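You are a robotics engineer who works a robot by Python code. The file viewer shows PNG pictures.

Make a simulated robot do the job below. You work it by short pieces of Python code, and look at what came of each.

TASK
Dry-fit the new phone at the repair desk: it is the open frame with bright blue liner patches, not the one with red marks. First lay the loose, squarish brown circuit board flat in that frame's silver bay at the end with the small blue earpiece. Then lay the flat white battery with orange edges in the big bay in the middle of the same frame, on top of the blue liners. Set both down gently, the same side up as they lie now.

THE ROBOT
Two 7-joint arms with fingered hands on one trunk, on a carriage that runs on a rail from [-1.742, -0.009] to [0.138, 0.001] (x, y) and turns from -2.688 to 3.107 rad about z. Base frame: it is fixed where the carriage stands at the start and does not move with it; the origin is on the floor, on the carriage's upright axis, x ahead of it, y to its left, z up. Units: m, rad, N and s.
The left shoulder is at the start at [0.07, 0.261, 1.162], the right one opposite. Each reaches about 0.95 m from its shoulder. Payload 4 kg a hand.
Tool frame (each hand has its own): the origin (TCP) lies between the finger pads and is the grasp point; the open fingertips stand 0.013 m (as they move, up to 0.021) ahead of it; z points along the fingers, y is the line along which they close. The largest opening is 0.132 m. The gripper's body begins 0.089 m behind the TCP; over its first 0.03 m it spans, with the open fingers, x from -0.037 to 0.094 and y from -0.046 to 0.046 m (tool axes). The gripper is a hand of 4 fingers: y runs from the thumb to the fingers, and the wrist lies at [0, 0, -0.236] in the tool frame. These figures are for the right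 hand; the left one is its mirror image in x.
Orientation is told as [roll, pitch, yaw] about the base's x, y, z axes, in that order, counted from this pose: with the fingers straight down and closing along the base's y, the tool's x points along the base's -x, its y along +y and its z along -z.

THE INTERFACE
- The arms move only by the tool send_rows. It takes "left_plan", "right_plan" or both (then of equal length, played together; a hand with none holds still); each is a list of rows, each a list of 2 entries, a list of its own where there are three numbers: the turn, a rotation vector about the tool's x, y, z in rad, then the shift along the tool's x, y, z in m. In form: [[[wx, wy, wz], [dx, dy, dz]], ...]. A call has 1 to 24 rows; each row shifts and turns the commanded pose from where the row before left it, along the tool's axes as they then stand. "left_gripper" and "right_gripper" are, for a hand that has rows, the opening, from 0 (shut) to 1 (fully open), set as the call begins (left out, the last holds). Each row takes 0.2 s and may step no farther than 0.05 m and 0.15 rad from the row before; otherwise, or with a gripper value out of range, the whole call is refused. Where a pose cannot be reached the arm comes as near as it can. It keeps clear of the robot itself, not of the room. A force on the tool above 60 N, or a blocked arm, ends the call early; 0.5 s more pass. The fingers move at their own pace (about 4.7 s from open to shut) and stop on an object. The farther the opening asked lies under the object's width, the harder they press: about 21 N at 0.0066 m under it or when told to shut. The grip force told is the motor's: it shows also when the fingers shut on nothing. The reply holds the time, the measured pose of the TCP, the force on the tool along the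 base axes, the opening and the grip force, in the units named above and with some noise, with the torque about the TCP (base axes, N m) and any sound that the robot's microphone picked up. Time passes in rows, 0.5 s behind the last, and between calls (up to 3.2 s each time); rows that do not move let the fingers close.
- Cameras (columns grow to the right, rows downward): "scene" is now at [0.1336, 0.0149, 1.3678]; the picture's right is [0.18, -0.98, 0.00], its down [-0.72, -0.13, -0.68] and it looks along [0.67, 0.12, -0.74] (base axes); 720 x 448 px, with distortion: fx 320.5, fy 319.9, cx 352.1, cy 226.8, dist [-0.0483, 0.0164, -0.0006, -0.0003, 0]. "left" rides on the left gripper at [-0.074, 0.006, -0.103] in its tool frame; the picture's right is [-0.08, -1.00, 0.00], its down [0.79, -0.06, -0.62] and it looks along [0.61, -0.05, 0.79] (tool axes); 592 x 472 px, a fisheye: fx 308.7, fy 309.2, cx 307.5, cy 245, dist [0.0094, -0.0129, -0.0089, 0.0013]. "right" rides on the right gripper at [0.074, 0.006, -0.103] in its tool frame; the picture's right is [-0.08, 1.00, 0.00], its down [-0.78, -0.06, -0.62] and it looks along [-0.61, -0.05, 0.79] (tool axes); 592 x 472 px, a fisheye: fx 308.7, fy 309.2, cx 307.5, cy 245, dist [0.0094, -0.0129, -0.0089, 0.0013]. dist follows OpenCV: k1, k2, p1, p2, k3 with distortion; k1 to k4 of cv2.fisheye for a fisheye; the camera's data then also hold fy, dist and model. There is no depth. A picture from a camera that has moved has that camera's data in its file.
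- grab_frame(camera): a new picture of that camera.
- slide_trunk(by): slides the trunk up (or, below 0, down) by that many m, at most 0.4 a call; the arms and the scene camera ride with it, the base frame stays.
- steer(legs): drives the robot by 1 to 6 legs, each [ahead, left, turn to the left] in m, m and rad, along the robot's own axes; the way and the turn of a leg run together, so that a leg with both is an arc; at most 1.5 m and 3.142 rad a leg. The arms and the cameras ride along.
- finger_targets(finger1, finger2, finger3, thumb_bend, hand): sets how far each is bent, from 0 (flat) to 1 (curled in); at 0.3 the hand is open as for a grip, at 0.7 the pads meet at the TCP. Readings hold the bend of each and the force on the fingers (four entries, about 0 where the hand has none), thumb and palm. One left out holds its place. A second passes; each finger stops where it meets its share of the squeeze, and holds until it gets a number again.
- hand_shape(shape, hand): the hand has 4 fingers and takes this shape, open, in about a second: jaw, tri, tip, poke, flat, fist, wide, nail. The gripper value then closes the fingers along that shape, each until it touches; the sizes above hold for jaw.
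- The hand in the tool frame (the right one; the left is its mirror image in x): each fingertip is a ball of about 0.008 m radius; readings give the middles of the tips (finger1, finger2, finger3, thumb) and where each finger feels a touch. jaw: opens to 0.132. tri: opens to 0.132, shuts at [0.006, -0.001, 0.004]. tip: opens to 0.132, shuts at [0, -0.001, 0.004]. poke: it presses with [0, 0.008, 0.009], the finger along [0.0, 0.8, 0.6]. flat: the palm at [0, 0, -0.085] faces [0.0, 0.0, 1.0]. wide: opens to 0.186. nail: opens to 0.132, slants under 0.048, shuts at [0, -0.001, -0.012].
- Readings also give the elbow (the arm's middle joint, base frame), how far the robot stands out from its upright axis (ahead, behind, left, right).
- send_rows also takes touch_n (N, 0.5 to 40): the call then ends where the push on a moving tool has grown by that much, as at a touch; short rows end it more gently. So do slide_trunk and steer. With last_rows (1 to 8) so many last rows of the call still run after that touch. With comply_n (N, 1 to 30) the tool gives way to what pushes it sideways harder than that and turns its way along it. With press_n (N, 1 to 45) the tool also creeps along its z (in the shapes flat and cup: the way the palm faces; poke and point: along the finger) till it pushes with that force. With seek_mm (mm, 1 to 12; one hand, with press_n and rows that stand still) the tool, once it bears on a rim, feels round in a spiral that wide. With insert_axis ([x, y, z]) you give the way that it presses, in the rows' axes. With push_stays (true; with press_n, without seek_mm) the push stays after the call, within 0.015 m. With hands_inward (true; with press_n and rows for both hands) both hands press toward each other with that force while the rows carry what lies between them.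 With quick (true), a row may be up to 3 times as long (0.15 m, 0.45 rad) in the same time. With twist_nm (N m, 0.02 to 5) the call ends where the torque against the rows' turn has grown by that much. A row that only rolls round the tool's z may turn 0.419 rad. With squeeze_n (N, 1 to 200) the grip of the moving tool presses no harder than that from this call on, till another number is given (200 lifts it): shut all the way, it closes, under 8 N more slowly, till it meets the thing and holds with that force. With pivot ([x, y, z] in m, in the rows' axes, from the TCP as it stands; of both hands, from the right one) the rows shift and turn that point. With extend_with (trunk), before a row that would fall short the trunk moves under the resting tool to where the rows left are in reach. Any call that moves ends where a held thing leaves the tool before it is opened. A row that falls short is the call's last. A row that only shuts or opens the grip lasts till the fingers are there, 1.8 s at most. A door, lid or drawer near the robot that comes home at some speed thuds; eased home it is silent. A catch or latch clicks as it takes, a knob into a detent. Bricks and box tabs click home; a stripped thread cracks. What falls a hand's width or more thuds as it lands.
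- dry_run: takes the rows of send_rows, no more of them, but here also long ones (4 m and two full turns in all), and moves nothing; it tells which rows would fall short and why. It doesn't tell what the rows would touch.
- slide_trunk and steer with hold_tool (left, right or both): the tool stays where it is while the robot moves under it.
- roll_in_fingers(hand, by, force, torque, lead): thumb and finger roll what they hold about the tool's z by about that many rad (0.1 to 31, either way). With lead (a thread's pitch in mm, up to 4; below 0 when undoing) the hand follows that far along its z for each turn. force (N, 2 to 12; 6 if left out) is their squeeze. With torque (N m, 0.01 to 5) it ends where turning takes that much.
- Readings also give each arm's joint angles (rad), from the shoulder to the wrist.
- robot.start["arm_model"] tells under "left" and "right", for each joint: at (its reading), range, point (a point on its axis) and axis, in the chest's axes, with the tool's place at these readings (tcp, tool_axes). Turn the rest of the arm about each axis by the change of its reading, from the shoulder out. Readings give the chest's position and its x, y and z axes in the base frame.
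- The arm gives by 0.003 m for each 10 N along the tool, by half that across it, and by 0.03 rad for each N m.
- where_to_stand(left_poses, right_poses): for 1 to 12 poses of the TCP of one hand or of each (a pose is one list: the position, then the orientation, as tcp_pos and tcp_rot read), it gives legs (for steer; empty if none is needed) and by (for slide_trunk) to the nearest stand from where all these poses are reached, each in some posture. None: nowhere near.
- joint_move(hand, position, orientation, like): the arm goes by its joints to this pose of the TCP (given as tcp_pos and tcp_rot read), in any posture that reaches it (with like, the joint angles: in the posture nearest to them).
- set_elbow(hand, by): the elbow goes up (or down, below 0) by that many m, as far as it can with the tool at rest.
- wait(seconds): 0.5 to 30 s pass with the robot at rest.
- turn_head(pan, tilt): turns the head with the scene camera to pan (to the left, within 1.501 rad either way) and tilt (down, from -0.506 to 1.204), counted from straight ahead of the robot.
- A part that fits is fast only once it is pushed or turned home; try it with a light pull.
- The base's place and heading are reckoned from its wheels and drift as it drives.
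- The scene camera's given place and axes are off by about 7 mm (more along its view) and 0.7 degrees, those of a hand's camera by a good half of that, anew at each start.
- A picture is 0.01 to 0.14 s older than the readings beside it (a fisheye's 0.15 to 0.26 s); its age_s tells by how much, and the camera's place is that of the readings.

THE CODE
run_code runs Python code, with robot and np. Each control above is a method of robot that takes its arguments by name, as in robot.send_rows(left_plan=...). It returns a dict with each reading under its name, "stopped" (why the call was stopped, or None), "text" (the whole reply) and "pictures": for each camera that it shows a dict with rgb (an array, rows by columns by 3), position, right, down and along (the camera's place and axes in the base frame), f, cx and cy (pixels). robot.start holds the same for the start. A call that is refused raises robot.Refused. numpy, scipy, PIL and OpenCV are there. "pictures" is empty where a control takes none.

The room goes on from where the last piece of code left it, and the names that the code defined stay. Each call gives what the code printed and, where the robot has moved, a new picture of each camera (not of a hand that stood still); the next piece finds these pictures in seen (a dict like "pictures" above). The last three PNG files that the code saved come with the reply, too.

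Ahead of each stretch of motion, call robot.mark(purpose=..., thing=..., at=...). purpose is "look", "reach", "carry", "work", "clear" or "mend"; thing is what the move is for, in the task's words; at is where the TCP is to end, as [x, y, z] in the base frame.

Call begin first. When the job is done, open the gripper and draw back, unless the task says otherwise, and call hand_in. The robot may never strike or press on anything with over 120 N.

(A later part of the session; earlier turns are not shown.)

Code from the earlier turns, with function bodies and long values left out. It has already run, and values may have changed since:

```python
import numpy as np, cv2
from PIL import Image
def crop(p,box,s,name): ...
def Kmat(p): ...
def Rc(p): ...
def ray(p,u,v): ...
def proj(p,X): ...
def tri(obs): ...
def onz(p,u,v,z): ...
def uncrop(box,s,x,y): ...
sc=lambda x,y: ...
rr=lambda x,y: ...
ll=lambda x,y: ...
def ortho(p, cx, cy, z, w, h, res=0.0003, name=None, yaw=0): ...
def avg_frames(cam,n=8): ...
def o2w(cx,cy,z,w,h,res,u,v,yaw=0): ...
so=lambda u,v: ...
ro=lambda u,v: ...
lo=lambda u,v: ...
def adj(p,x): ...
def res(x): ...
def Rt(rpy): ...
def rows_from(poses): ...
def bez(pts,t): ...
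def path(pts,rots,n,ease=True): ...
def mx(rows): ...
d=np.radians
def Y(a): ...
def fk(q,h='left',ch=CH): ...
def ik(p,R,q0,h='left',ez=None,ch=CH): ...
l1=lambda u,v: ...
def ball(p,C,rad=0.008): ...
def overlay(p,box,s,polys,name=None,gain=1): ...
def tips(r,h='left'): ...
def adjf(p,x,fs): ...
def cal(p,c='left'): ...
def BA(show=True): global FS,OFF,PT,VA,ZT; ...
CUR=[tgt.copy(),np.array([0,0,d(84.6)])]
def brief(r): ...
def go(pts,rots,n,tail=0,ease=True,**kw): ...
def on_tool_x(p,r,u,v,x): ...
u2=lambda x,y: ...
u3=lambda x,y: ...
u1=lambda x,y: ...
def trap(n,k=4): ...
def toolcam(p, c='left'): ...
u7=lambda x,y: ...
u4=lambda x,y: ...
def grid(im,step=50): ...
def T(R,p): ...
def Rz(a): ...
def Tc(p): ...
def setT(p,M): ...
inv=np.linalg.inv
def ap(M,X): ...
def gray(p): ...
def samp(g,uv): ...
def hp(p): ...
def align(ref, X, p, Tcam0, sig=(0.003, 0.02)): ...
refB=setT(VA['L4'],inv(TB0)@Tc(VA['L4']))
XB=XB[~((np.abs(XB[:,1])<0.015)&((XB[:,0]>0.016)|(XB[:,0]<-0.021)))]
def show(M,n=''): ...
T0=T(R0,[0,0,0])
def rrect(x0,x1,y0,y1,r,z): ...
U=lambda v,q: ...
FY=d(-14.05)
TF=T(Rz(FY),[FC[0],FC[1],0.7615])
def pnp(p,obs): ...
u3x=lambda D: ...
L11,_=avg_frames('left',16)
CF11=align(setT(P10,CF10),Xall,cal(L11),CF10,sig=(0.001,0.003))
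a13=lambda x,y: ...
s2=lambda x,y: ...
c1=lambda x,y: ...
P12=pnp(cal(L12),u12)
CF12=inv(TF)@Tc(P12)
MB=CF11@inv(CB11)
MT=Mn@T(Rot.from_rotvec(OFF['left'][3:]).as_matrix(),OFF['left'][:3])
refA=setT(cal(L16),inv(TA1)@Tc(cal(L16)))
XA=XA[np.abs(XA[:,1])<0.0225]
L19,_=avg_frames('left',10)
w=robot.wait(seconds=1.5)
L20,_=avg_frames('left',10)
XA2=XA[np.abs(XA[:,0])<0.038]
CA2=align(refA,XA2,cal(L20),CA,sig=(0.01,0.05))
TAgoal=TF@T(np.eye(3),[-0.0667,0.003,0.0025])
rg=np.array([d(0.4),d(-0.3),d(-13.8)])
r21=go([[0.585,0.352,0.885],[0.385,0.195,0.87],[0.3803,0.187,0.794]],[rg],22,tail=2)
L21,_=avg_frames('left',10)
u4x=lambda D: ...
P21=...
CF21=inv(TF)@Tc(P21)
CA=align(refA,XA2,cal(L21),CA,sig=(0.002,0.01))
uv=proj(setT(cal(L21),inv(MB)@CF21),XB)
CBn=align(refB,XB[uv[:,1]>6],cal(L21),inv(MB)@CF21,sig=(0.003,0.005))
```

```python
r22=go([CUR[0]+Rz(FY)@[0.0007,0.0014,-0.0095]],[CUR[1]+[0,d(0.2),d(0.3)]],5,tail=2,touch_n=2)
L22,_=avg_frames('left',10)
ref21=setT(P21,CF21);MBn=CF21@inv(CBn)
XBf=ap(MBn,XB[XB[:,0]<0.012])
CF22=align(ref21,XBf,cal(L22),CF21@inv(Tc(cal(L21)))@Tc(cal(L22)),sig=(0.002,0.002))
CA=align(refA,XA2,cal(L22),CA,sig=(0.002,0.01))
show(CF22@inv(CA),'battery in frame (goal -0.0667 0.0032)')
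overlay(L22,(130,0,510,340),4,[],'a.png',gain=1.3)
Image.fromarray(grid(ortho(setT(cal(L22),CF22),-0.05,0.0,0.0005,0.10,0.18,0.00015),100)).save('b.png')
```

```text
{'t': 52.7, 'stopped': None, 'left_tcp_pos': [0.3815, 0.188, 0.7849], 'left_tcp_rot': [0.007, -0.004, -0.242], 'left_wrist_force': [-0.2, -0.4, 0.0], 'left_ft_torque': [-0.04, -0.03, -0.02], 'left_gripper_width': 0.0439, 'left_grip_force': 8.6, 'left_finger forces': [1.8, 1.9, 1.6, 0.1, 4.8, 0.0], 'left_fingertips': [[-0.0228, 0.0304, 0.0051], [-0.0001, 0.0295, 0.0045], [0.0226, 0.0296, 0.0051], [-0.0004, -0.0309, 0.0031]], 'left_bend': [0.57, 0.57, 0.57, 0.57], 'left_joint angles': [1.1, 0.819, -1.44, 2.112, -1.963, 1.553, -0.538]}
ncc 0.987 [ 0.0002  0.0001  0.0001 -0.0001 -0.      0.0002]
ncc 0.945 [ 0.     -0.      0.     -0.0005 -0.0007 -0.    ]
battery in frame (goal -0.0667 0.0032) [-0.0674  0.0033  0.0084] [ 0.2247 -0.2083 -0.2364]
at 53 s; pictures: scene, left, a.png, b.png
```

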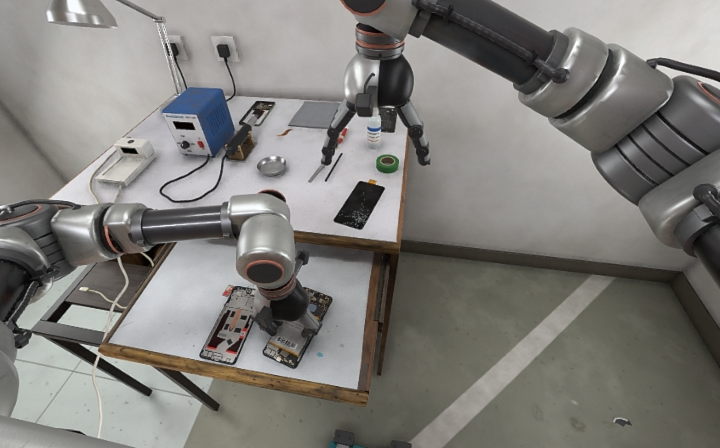

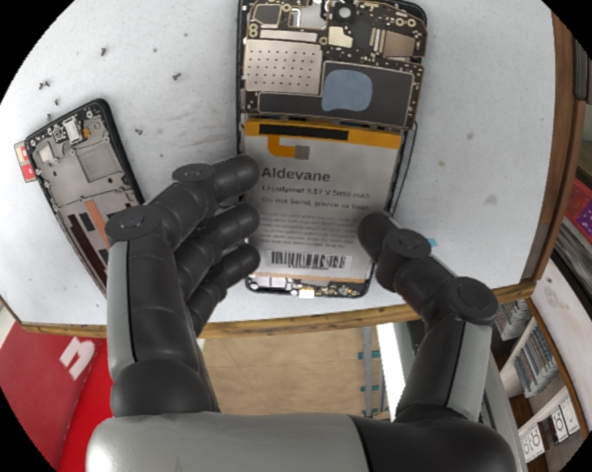

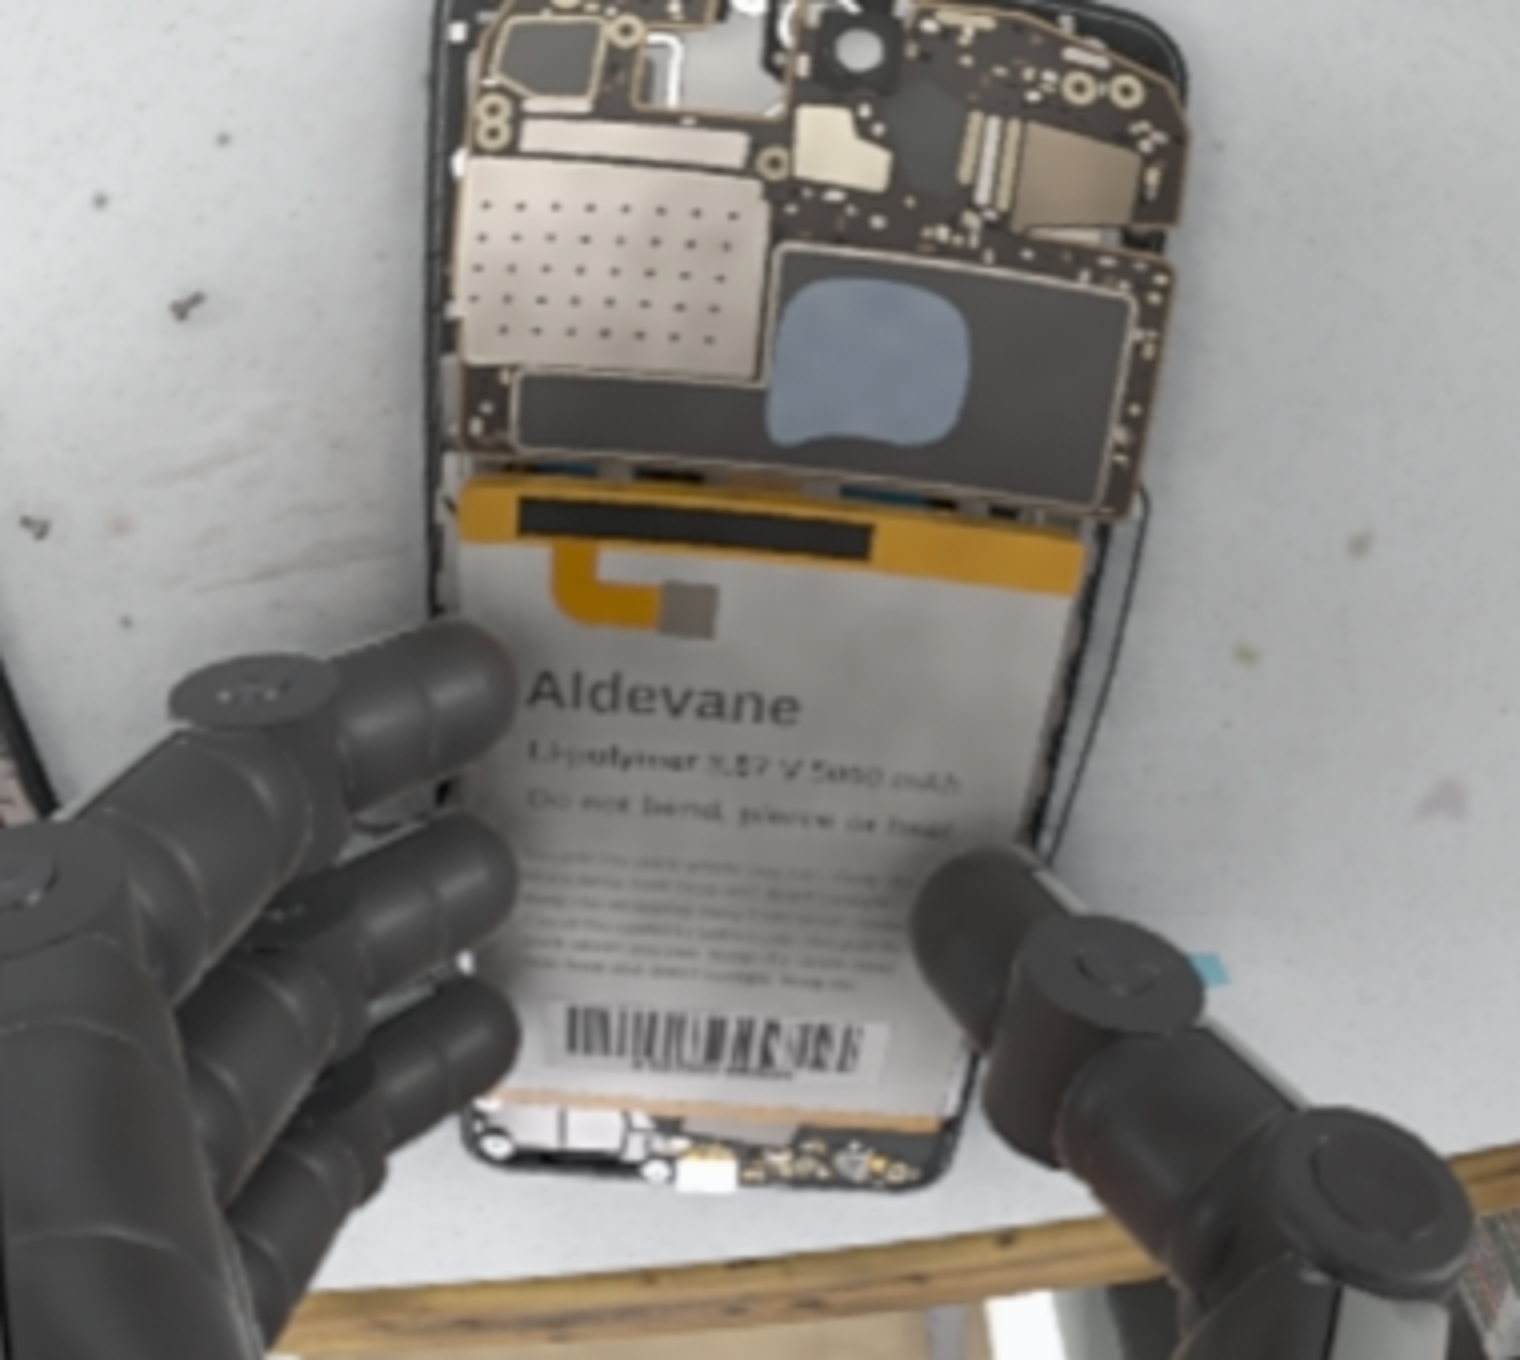

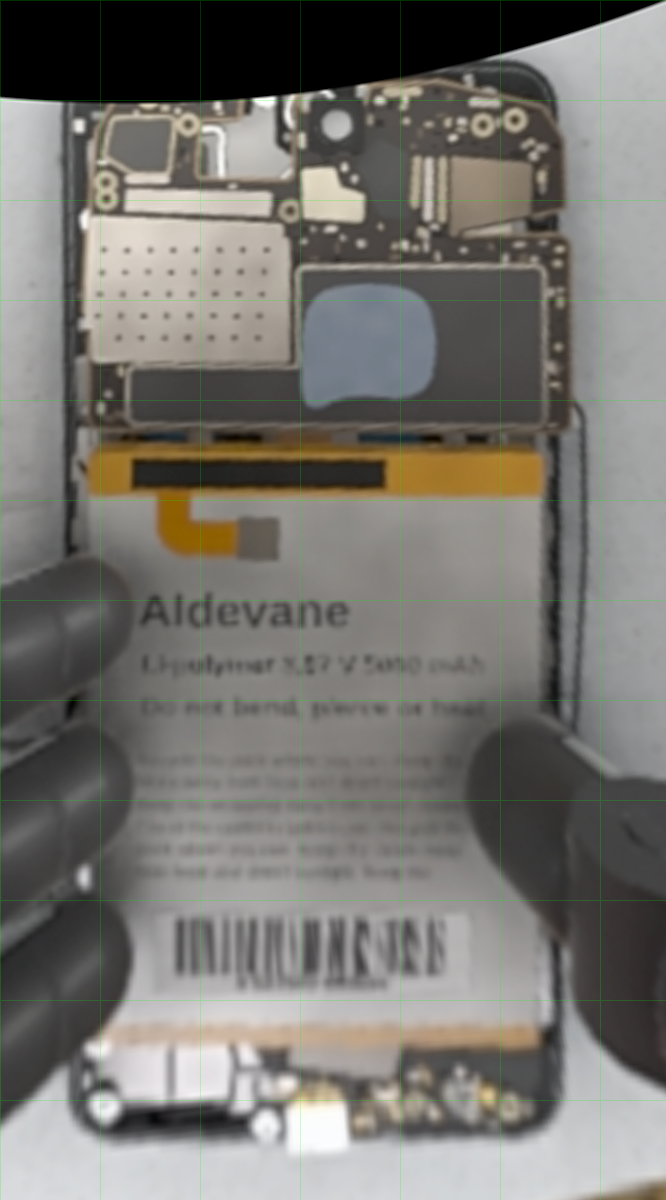

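```python
p1=CUR[0]+Rz(FY)@[0.0012,0,-0.0015]
rows=path([CUR[0],p1],[CUR[1],CUR[1]],2,ease=False)+path([p1,p1+[0,0,-0.0075]],[CUR[1],CUR[1]],10,ease=False)
r23=robot.send_rows(left_plan=rows,touch_n=2);brief(r23)
CUR[0]=np.array([p1[0],p1[1],r23['left_tcp_pos'][2]])
w=robot.wait(seconds=0.5);print(w['left_finger forces'],w['left_gripper_width'],w.get('left_touch'),w['left_mean force'],w['left_ft_torque'])
L23,_=avg_frames('left',10)
CF23=align(ref21,XBf,cal(L23),CF22@inv(Tc(cal(L22)))@Tc(cal(L23)),sig=(0.002,0.002))
CA=align(refA,XA2,cal(L23),CA,sig=(0.004,0.05))
show(CF23@inv(CA),'battery in frame (goal -0.0667 0.0032)')
overlay(L23,(130,0,510,340),4,[],'a.png',gain=1.3)
Image.fromarray(grid(ortho(setT(cal(L23),CF23),-0.05,0.0,0.0005,0.10,0.18,0.00015),100)).save('b.png')
```

```text
{'t': 54.1, 'stopped': "stopped in row 4 (left hand): the force on the tool changed by as much as was asked; the commanded pose now lies on the row's line, as far along as the tool got", 'left_tcp_pos': [0.3827, 0.1878, 0.7829], 'left_tcp_rot': [0.007, -0.004, -0.242], 'left_wrist_force': [-0.5, -0.2, 0.2], 'left_ft_torque': [0.03, 0.02, -0.02], 'left_gripper_width': 0.0439, 'left_grip_force': 9.1, 'left_finger forces': [1.6, 1.7, 2.4, 0.0, 5.0, 0.1], 'left_fingertips': [[-0.0228, 0.0304, 0.0051], [-0.0001, 0.0295, 0.0045], [0.0226, 0.0296, 0.0051], [-0.0004, -0.0309, 0.0031]], 'left_bend': [0.57, 0.57, 0.57, 0.57], 'left_joint angles': [1.096, 0.819, -1.442, 2.107, -1.967, 1.55, -0.541]}
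[1.5, 1.8, 2.5, 0.0, 5.1, 0.0] 0.0439 [[-0.022, 0.0302, 0.0134], [0.0006, 0.0298, 0.0144], [0.0241, 0.0309, 0.0136], [-0.0012, -0.0344, 0.0125]] [-0.23, -0.43, 0.46] [0.0, 0.03, -0.02]
ncc 0.986 [ 0.0002  0.0005 -0.0024 -0.0001 -0.0001 -0.0008]
ncc 0.944 [-0.     -0.     -0.      0.0017 -0.0073 -0.0004]
battery in frame (goal -0.0667 0.0032) [-0.0664  0.0038  0.0067] [ 0.1174  0.2355 -0.221 ]
at 55 s; pictures: scene, a.png, b.png
```

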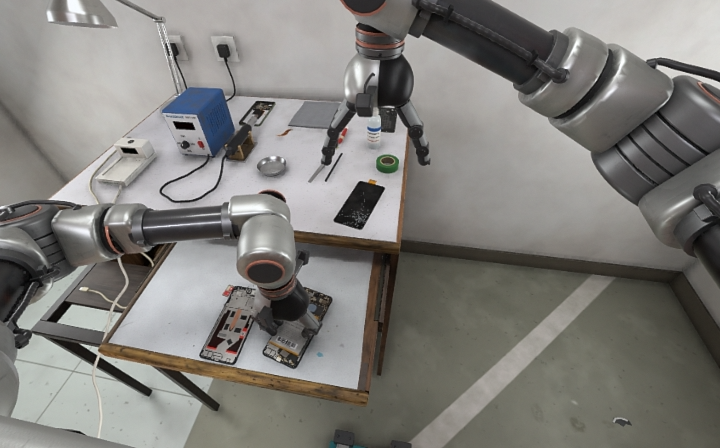

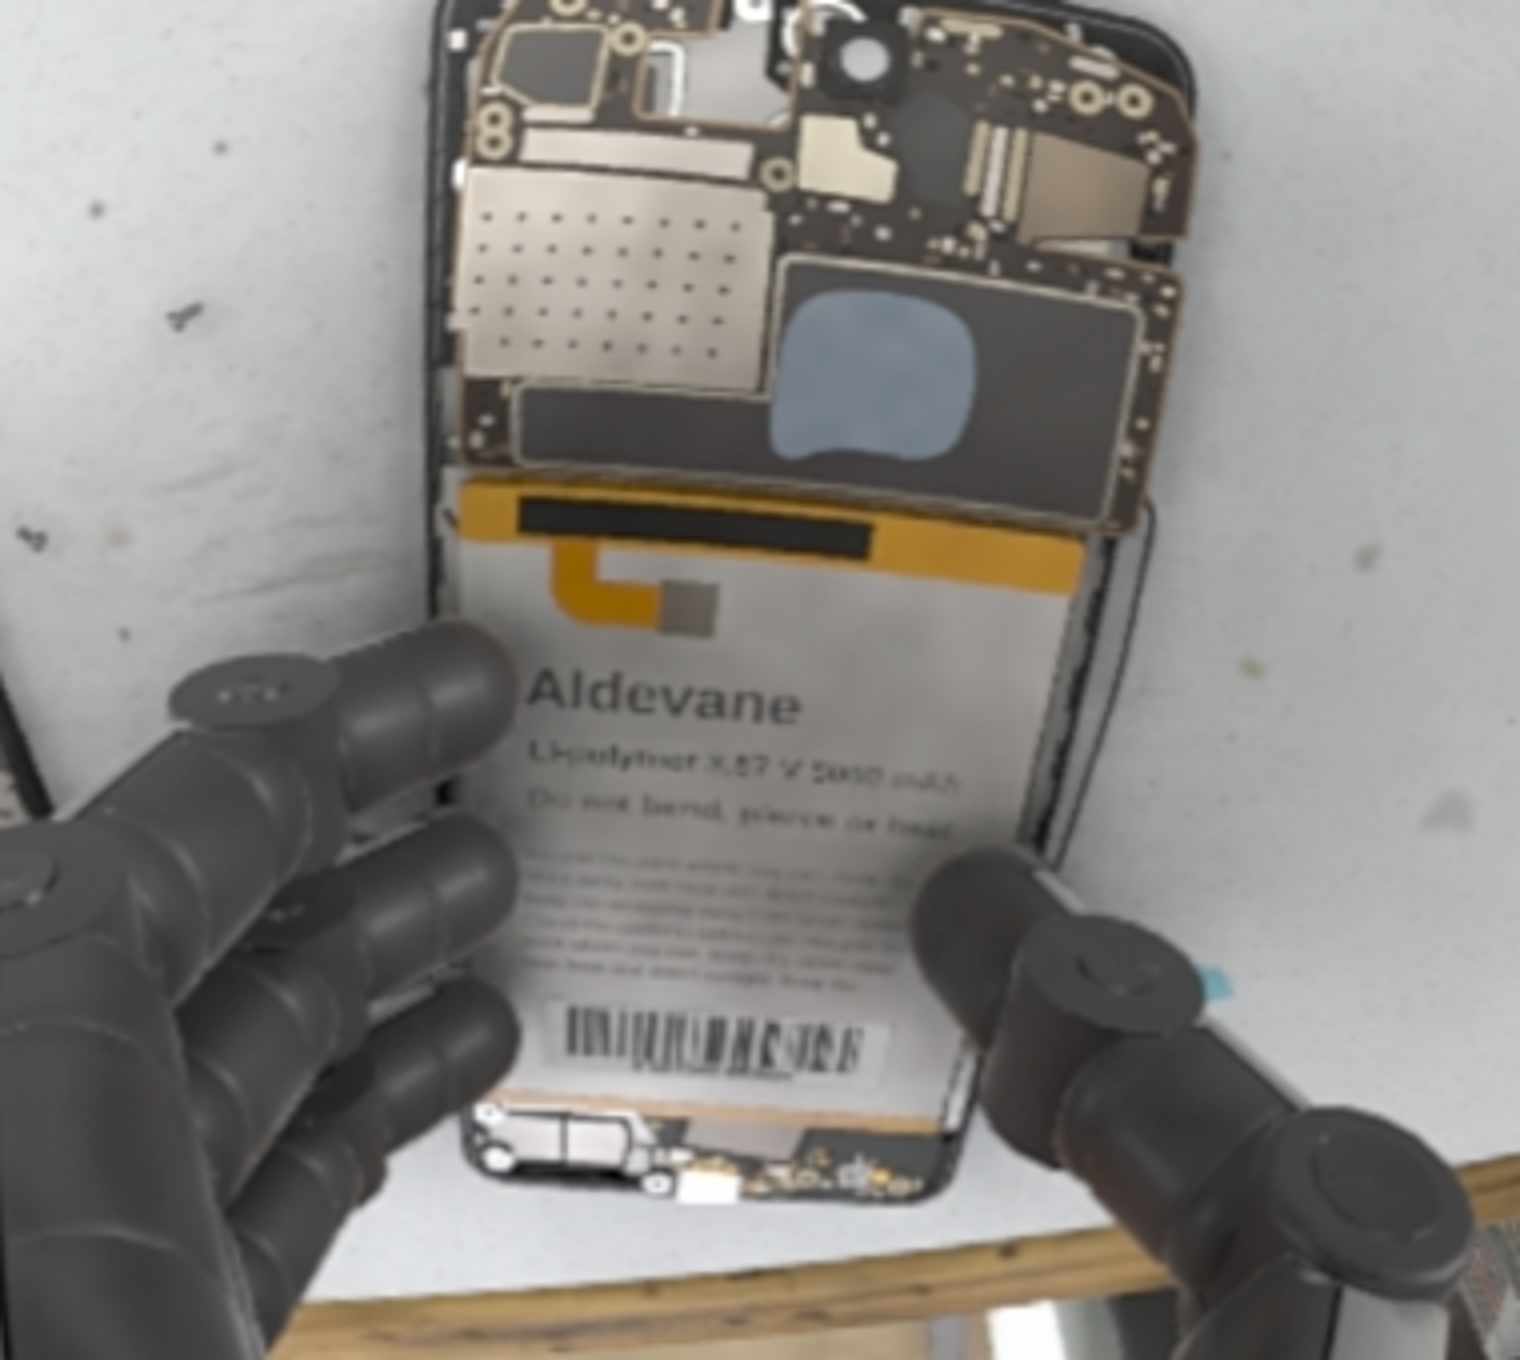

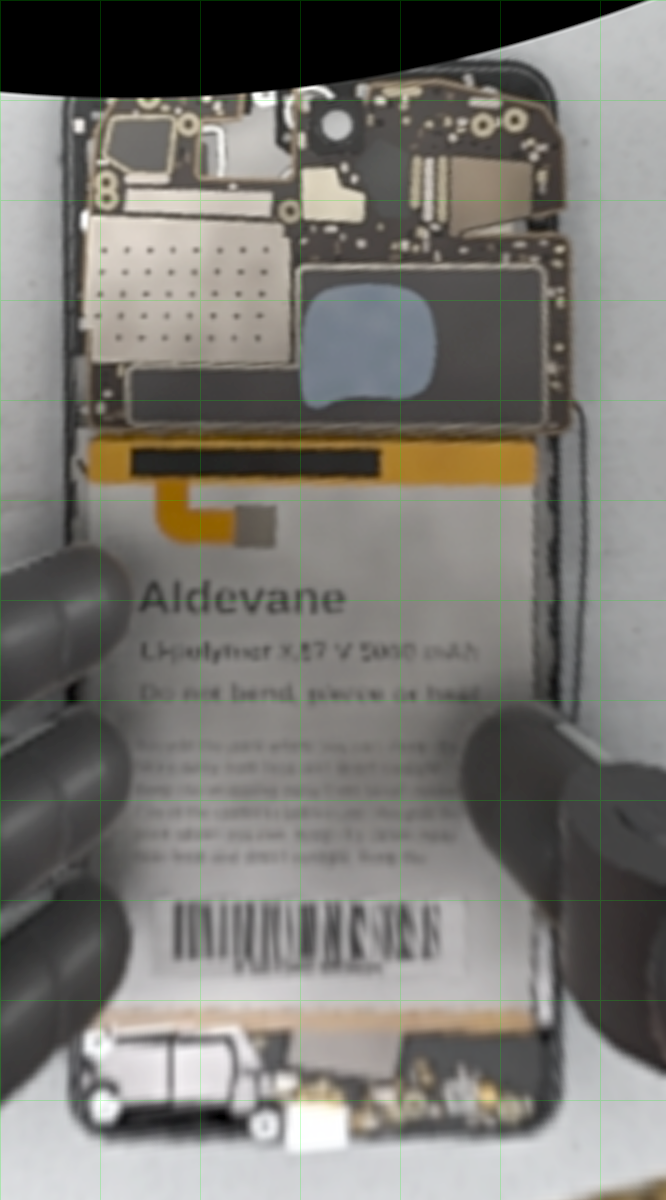

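```python
p1=CUR[0]+Rz(FY)@[0.0018,-0.0004,0.0004]
rows=path([CUR[0],CUR[0]+[0,0,0.0008],p1],[CUR[1],CUR[1]],3,ease=False)+path([p1,p1+[0,0,-0.006]],[CUR[1],CUR[1]],10,ease=False)
r24=robot.send_rows(left_plan=rows,touch_n=2);brief(r24)
CUR[0]=np.array([p1[0],p1[1],r24['left_tcp_pos'][2]])
w=robot.wait(seconds=0.5);print(w['left_finger forces'],w['left_gripper_width'],w.get('left_touch'),w['left_mean force'],w['left_ft_torque'])
L24,_=avg_frames('left',10)
CF24=align(ref21,XBf,cal(L24),CF23@inv(Tc(cal(L23)))@Tc(cal(L24)),sig=(0.002,0.002))
CA=align(refA,XA2,cal(L24),CA,sig=(0.004,0.05))
show(CF24@inv(CA),'battery relative to board ref')
overlay(L24,(130,0,510,340),4,[],'a.png',gain=1.3)
Image.fromarray(grid(ortho(setT(cal(L24),CF24),-0.05,0.0,0.0005,0.10,0.18,0.00015),100)).save('b.png')
```

```text
{'t': 56.7, 'stopped': "stopped in row 8 (left hand): the force on the tool changed by as much as was asked; the commanded pose now lies on the row's line, as far along as the tool got", 'left_tcp_pos': [0.3837, 0.1878, 0.7819], 'left_tcp_rot': [0.009, -0.005, -0.242], 'left_wrist_force': [0.5, -0.4, 0.6], 'left_ft_torque': [0.02, -0.02, 0.02], 'left_gripper_width': 0.0439, 'left_grip_force': 9.2, 'left_finger forces': [3.1, 1.7, 1.5, 0.0, 5.1, 0.0], 'left_fingertips': [[-0.0228, 0.0304, 0.0051], [-0.0001, 0.0295, 0.0045], [0.0226, 0.0296, 0.0051], [-0.0004, -0.0309, 0.0031]], 'left_bend': [0.57, 0.57, 0.57, 0.57], 'left_joint angles': [1.096, 0.815, -1.442, 2.101, -1.969, 1.55, -0.543]}
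[3.1, 1.6, 1.4, 0.0, 5.1, 0.0] 0.0439 [[-0.021, 0.0298, 0.0151], [0.0009, 0.0298, 0.0142], [0.0236, 0.0302, 0.0142], [-0.001, -0.0337, 0.0139]] [-0.24, 0.2, 0.35] [-0.02, -0.06, 0.0]
ncc 0.98 [-0.001  -0.0019  0.0015  0.0003  0.0007  0.0134]
ncc 0.94 [ 0.0001  0.0001  0.0001 -0.0011  0.0173  0.0002]
battery relative to board ref [-0.0653  0.0026  0.0059] [ 0.3279 -0.8124  0.604 ]
at 57 s; pictures: scene, a.png, b.png
```

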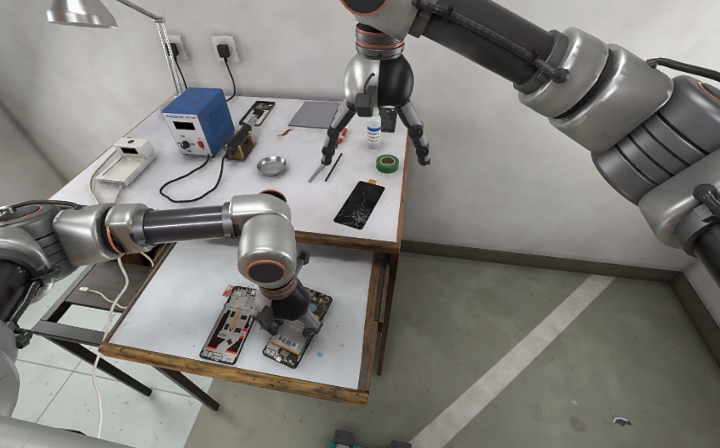

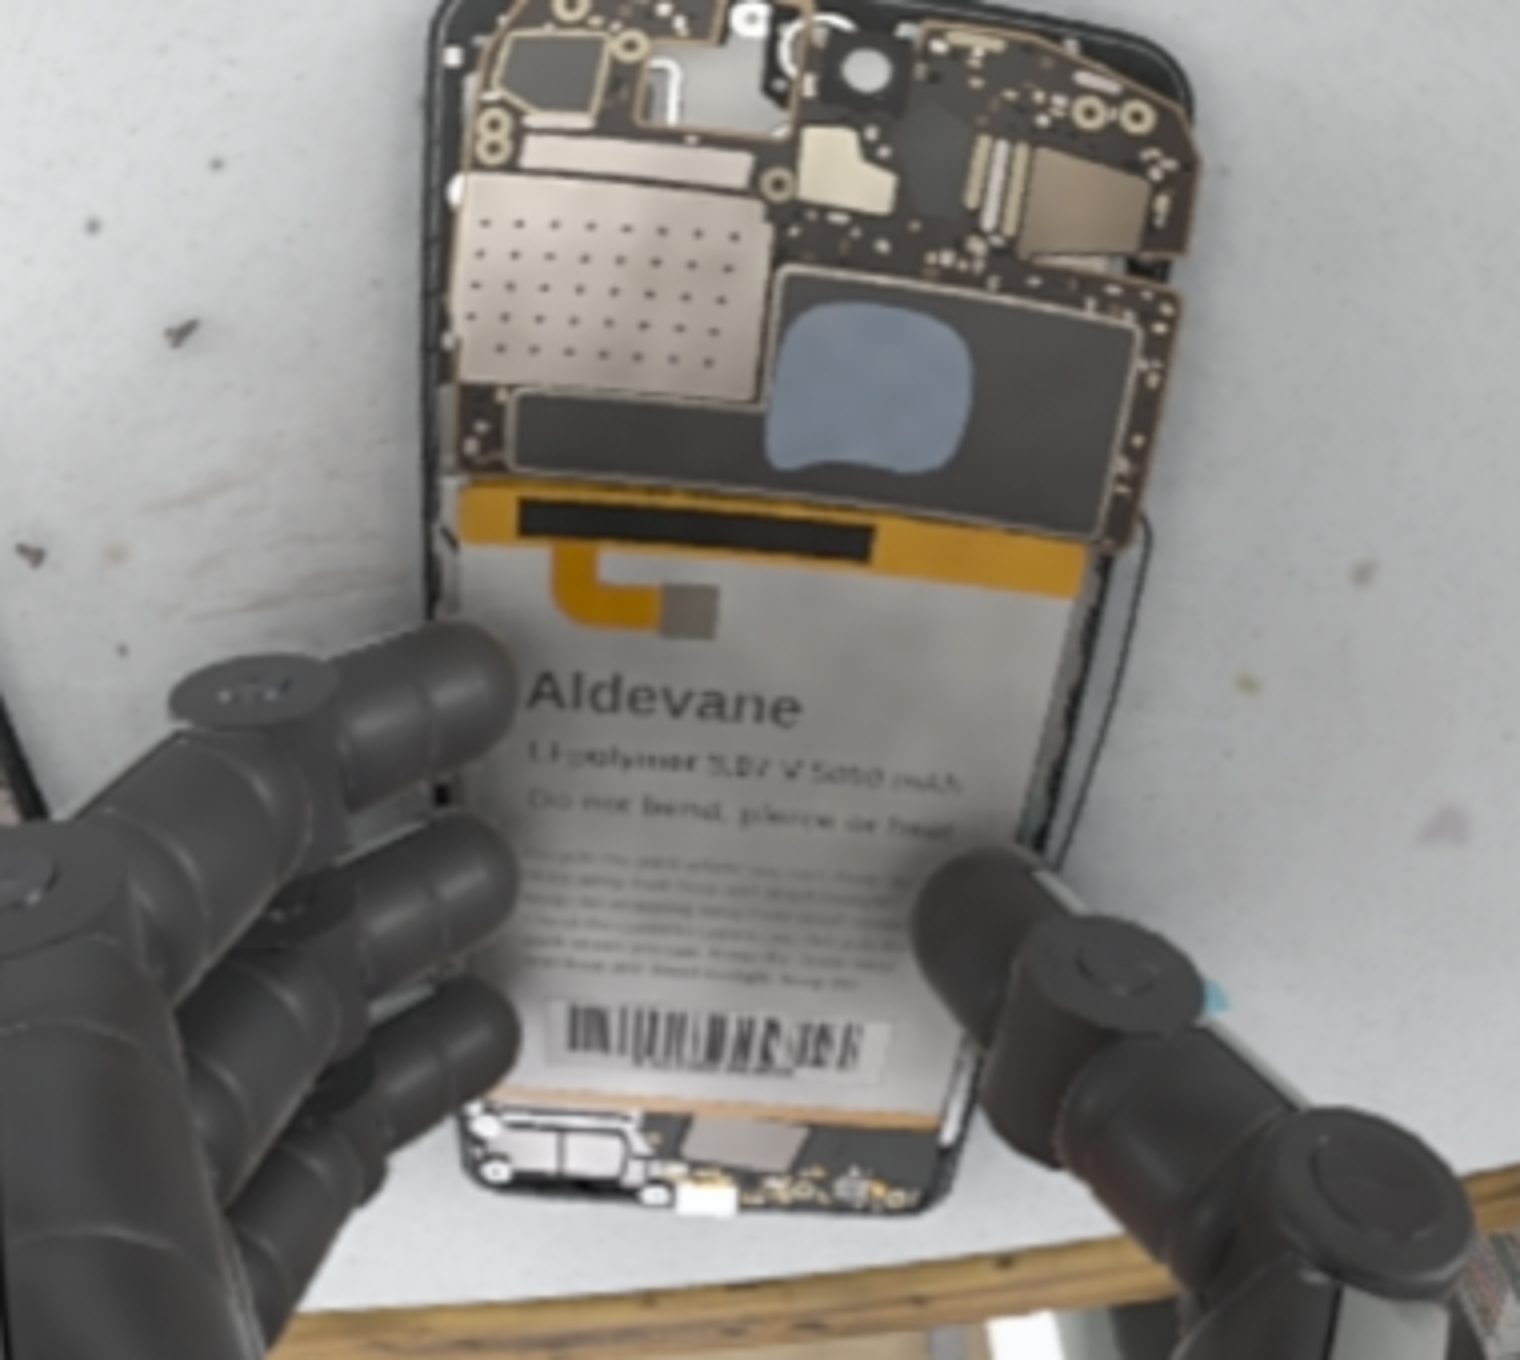

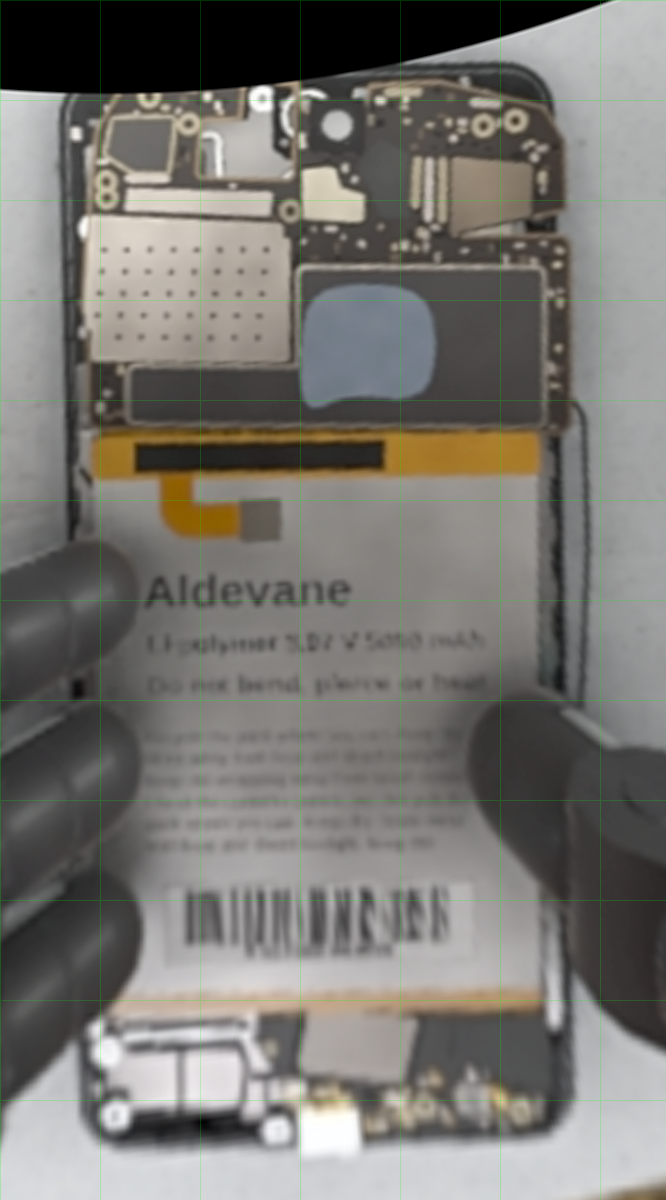

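```python
P24=pnp(cal(L24),u4x({'t_grey':(1446,826),'t_s4':(1364,573),'t_s10':(1247,683),'t_spot2':(181,333),'t_spot3':(31,553),'t_s8':(93,226)}))
P23=pnp(cal(L23),u4x({'t_grey':(1450,811),'t_s4':(1367,557),'t_s10':(1252,667),'t_spot2':(184,317),'t_spot3':(33,539),'t_s8':(97,210)}))
CF24=inv(TF)@Tc(P24);show(CF24@inv(CA),'battery in frame');show(inv(TF)@Tc(P23)@inv(CA),'before')
Image.fromarray(np.vstack([overlay(p,(228,100,428,150),7,[],gain=1.7) for p in [L21,L22,L23,L24]])).save('a.png')
ims=[(255*(ortho(p,-0.027,0.033,0.001,0.025,0.03,0.00006)/255.)**.6).astype(np.uint8) for p in [setT(cal(L11),CF11),setT(VA['L9'],inv(TF)@Tc(VA['L9'])),setT(P12,CF12),ref21,setT(P24,CF24),setT(VA['L1'],inv(TF)@Tc(VA['L1']))]]
Image.fromarray(np.vstack([np.hstack(ims[:3]),np.hstack(ims[3:])])).save('b.png')
```

```text
pnp rms px 0.25829132978655406 [ 0.0023 -0.0001  0.0012 -0.0014 -0.002   0.0027]
pnp rms px 0.19545516610599298 [ 0.0004 -0.0013  0.0021  0.     -0.0022  0.0025]
battery in frame [-0.0647  0.0035  0.0063] [ 0.0857 -0.6229 -0.2194]
before [-0.0665  0.0038  0.007 ] [-0.0221 -0.6091 -0.2875]
at 57 s; pictures: a.png, b.png
```

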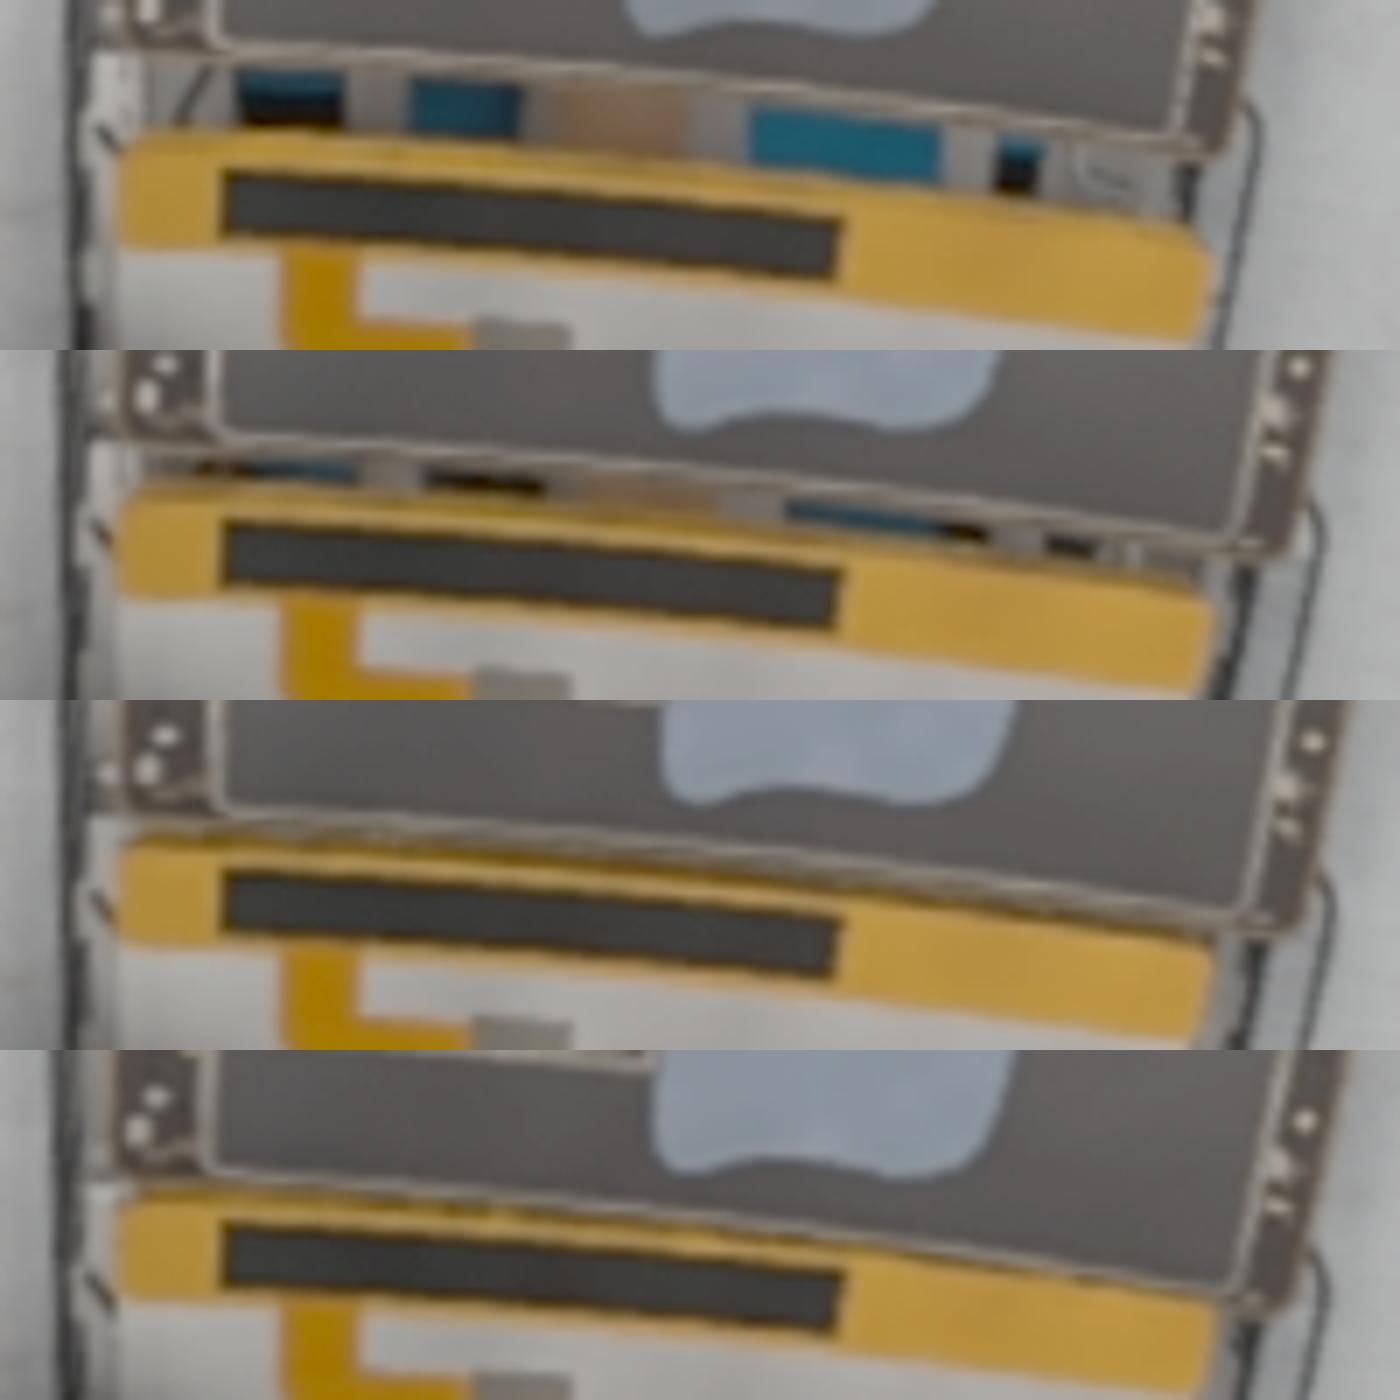

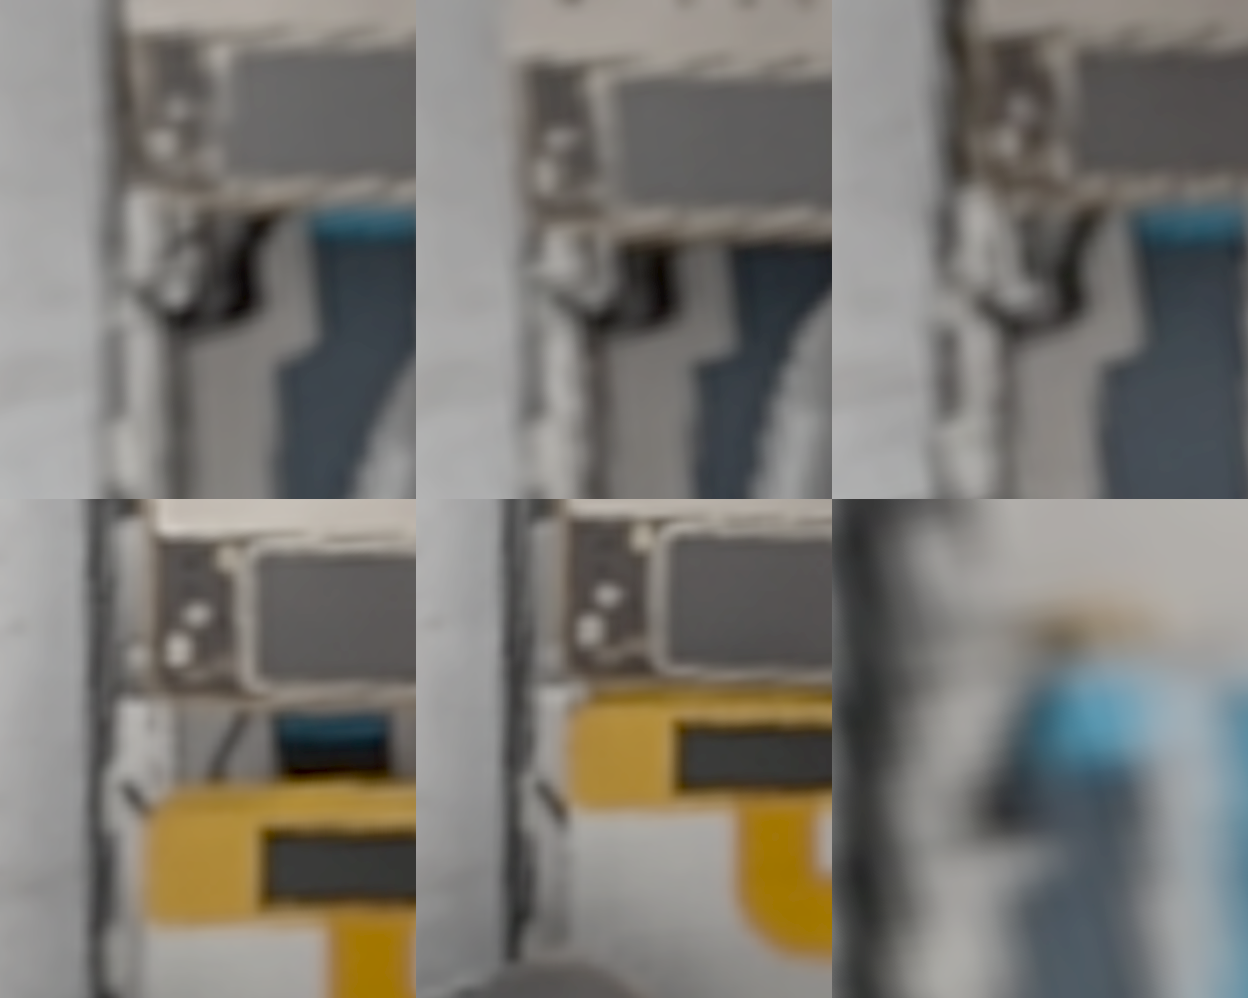

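```python
p1=CUR[0]+Rz(FY)@[-0.0005,-0.0010,0.0004]
rows=path([CUR[0],CUR[0]+[0,0,0.0008],p1],[CUR[1],CUR[1]],3,ease=False)+path([p1,p1+[0,0,-0.006]],[CUR[1],CUR[1]],10,ease=False)
r25=robot.send_rows(left_plan=rows,touch_n=2);brief(r25)
CUR[0]=np.array([p1[0],p1[1],r25['left_tcp_pos'][2]])
w=robot.wait(seconds=0.5);print(w['left_finger forces'],w['left_gripper_width'],w.get('left_touch'),w['left_mean force'],w['left_ft_torque'])
L25,_=avg_frames('left',10)
# tray patches around the marks, for the camera pose
XT=np.vstack([ap(inv(TF),PT[k]+np.c_[np.mgrid[-8:9,-8:9].reshape(2,-1).T*0.0005,np.zeros(289)]) for k in ['t_grey','t_s4','t_s10','t_spot2','t_spot3','t_s8','t_spot1']])
CF25=align(setT(P24,CF24),XT,cal(L25),CF24@inv(Tc(cal(L24)))@Tc(cal(L25)),sig=(0.002,0.002))
CA=align(refA,XA2,cal(L25),CA,sig=(0.004,0.05))
show(CF25@inv(CA),'battery in frame')
overlay(L25,(130,0,510,340),4,[],'a.png',gain=1.3)
Image.fromarray(grid(ortho(setT(cal(L25),CF25),-0.05,0.0,0.0005,0.10,0.18,0.00015),100)).save('b.png')
```

```text
{'t': 59.0, 'stopped': "stopped in row 6 (left hand): the force on the tool changed by as much as was asked; the commanded pose now lies on the row's line, as far along as the tool got", 'left_tcp_pos': [0.3842, 0.1855, 0.7824], 'left_tcp_rot': [0.009, -0.005, -0.242], 'left_wrist_force': [-0.6, -0.2, 0.3], 'left_ft_torque': [-0.01, -0.01, -0.02], 'left_gripper_width': 0.0439, 'left_grip_force': 8.9, 'left_finger forces': [2.9, 1.6, 1.6, 0.0, 5.1, 0.0], 'left_fingertips': [[-0.0228, 0.0304, 0.0051], [-0.0001, 0.0295, 0.0045], [0.0226, 0.0296, 0.0051], [-0.0004, -0.0309, 0.0031]], 'left_bend': [0.57, 0.57, 0.57, 0.57], 'left_joint angles': [1.096, 0.812, -1.442, 2.1, -1.969, 1.552, -0.541]}
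[3.2, 1.6, 1.6, 0.0, 5.0, 0.0] 0.0441 [[-0.0223, 0.0302, 0.0137], [0.0009, 0.0298, 0.0139], [0.0231, 0.0298, 0.014], [-0.0008, -0.0336, 0.0136]] [-0.12, -0.12, 0.18] [0.02, -0.05, -0.02]
ncc 0.995 [ 0.001   0.0019  0.0002 -0.0009  0.0002  0.0017]
ncc 0.939 [-0.      0.     -0.      0.0008  0.0023 -0.    ]
battery in frame [-0.0643  0.0026  0.0063] [-0.0576 -0.6536 -0.1917]
at 60 s; pictures: scene, a.png, b.png
```

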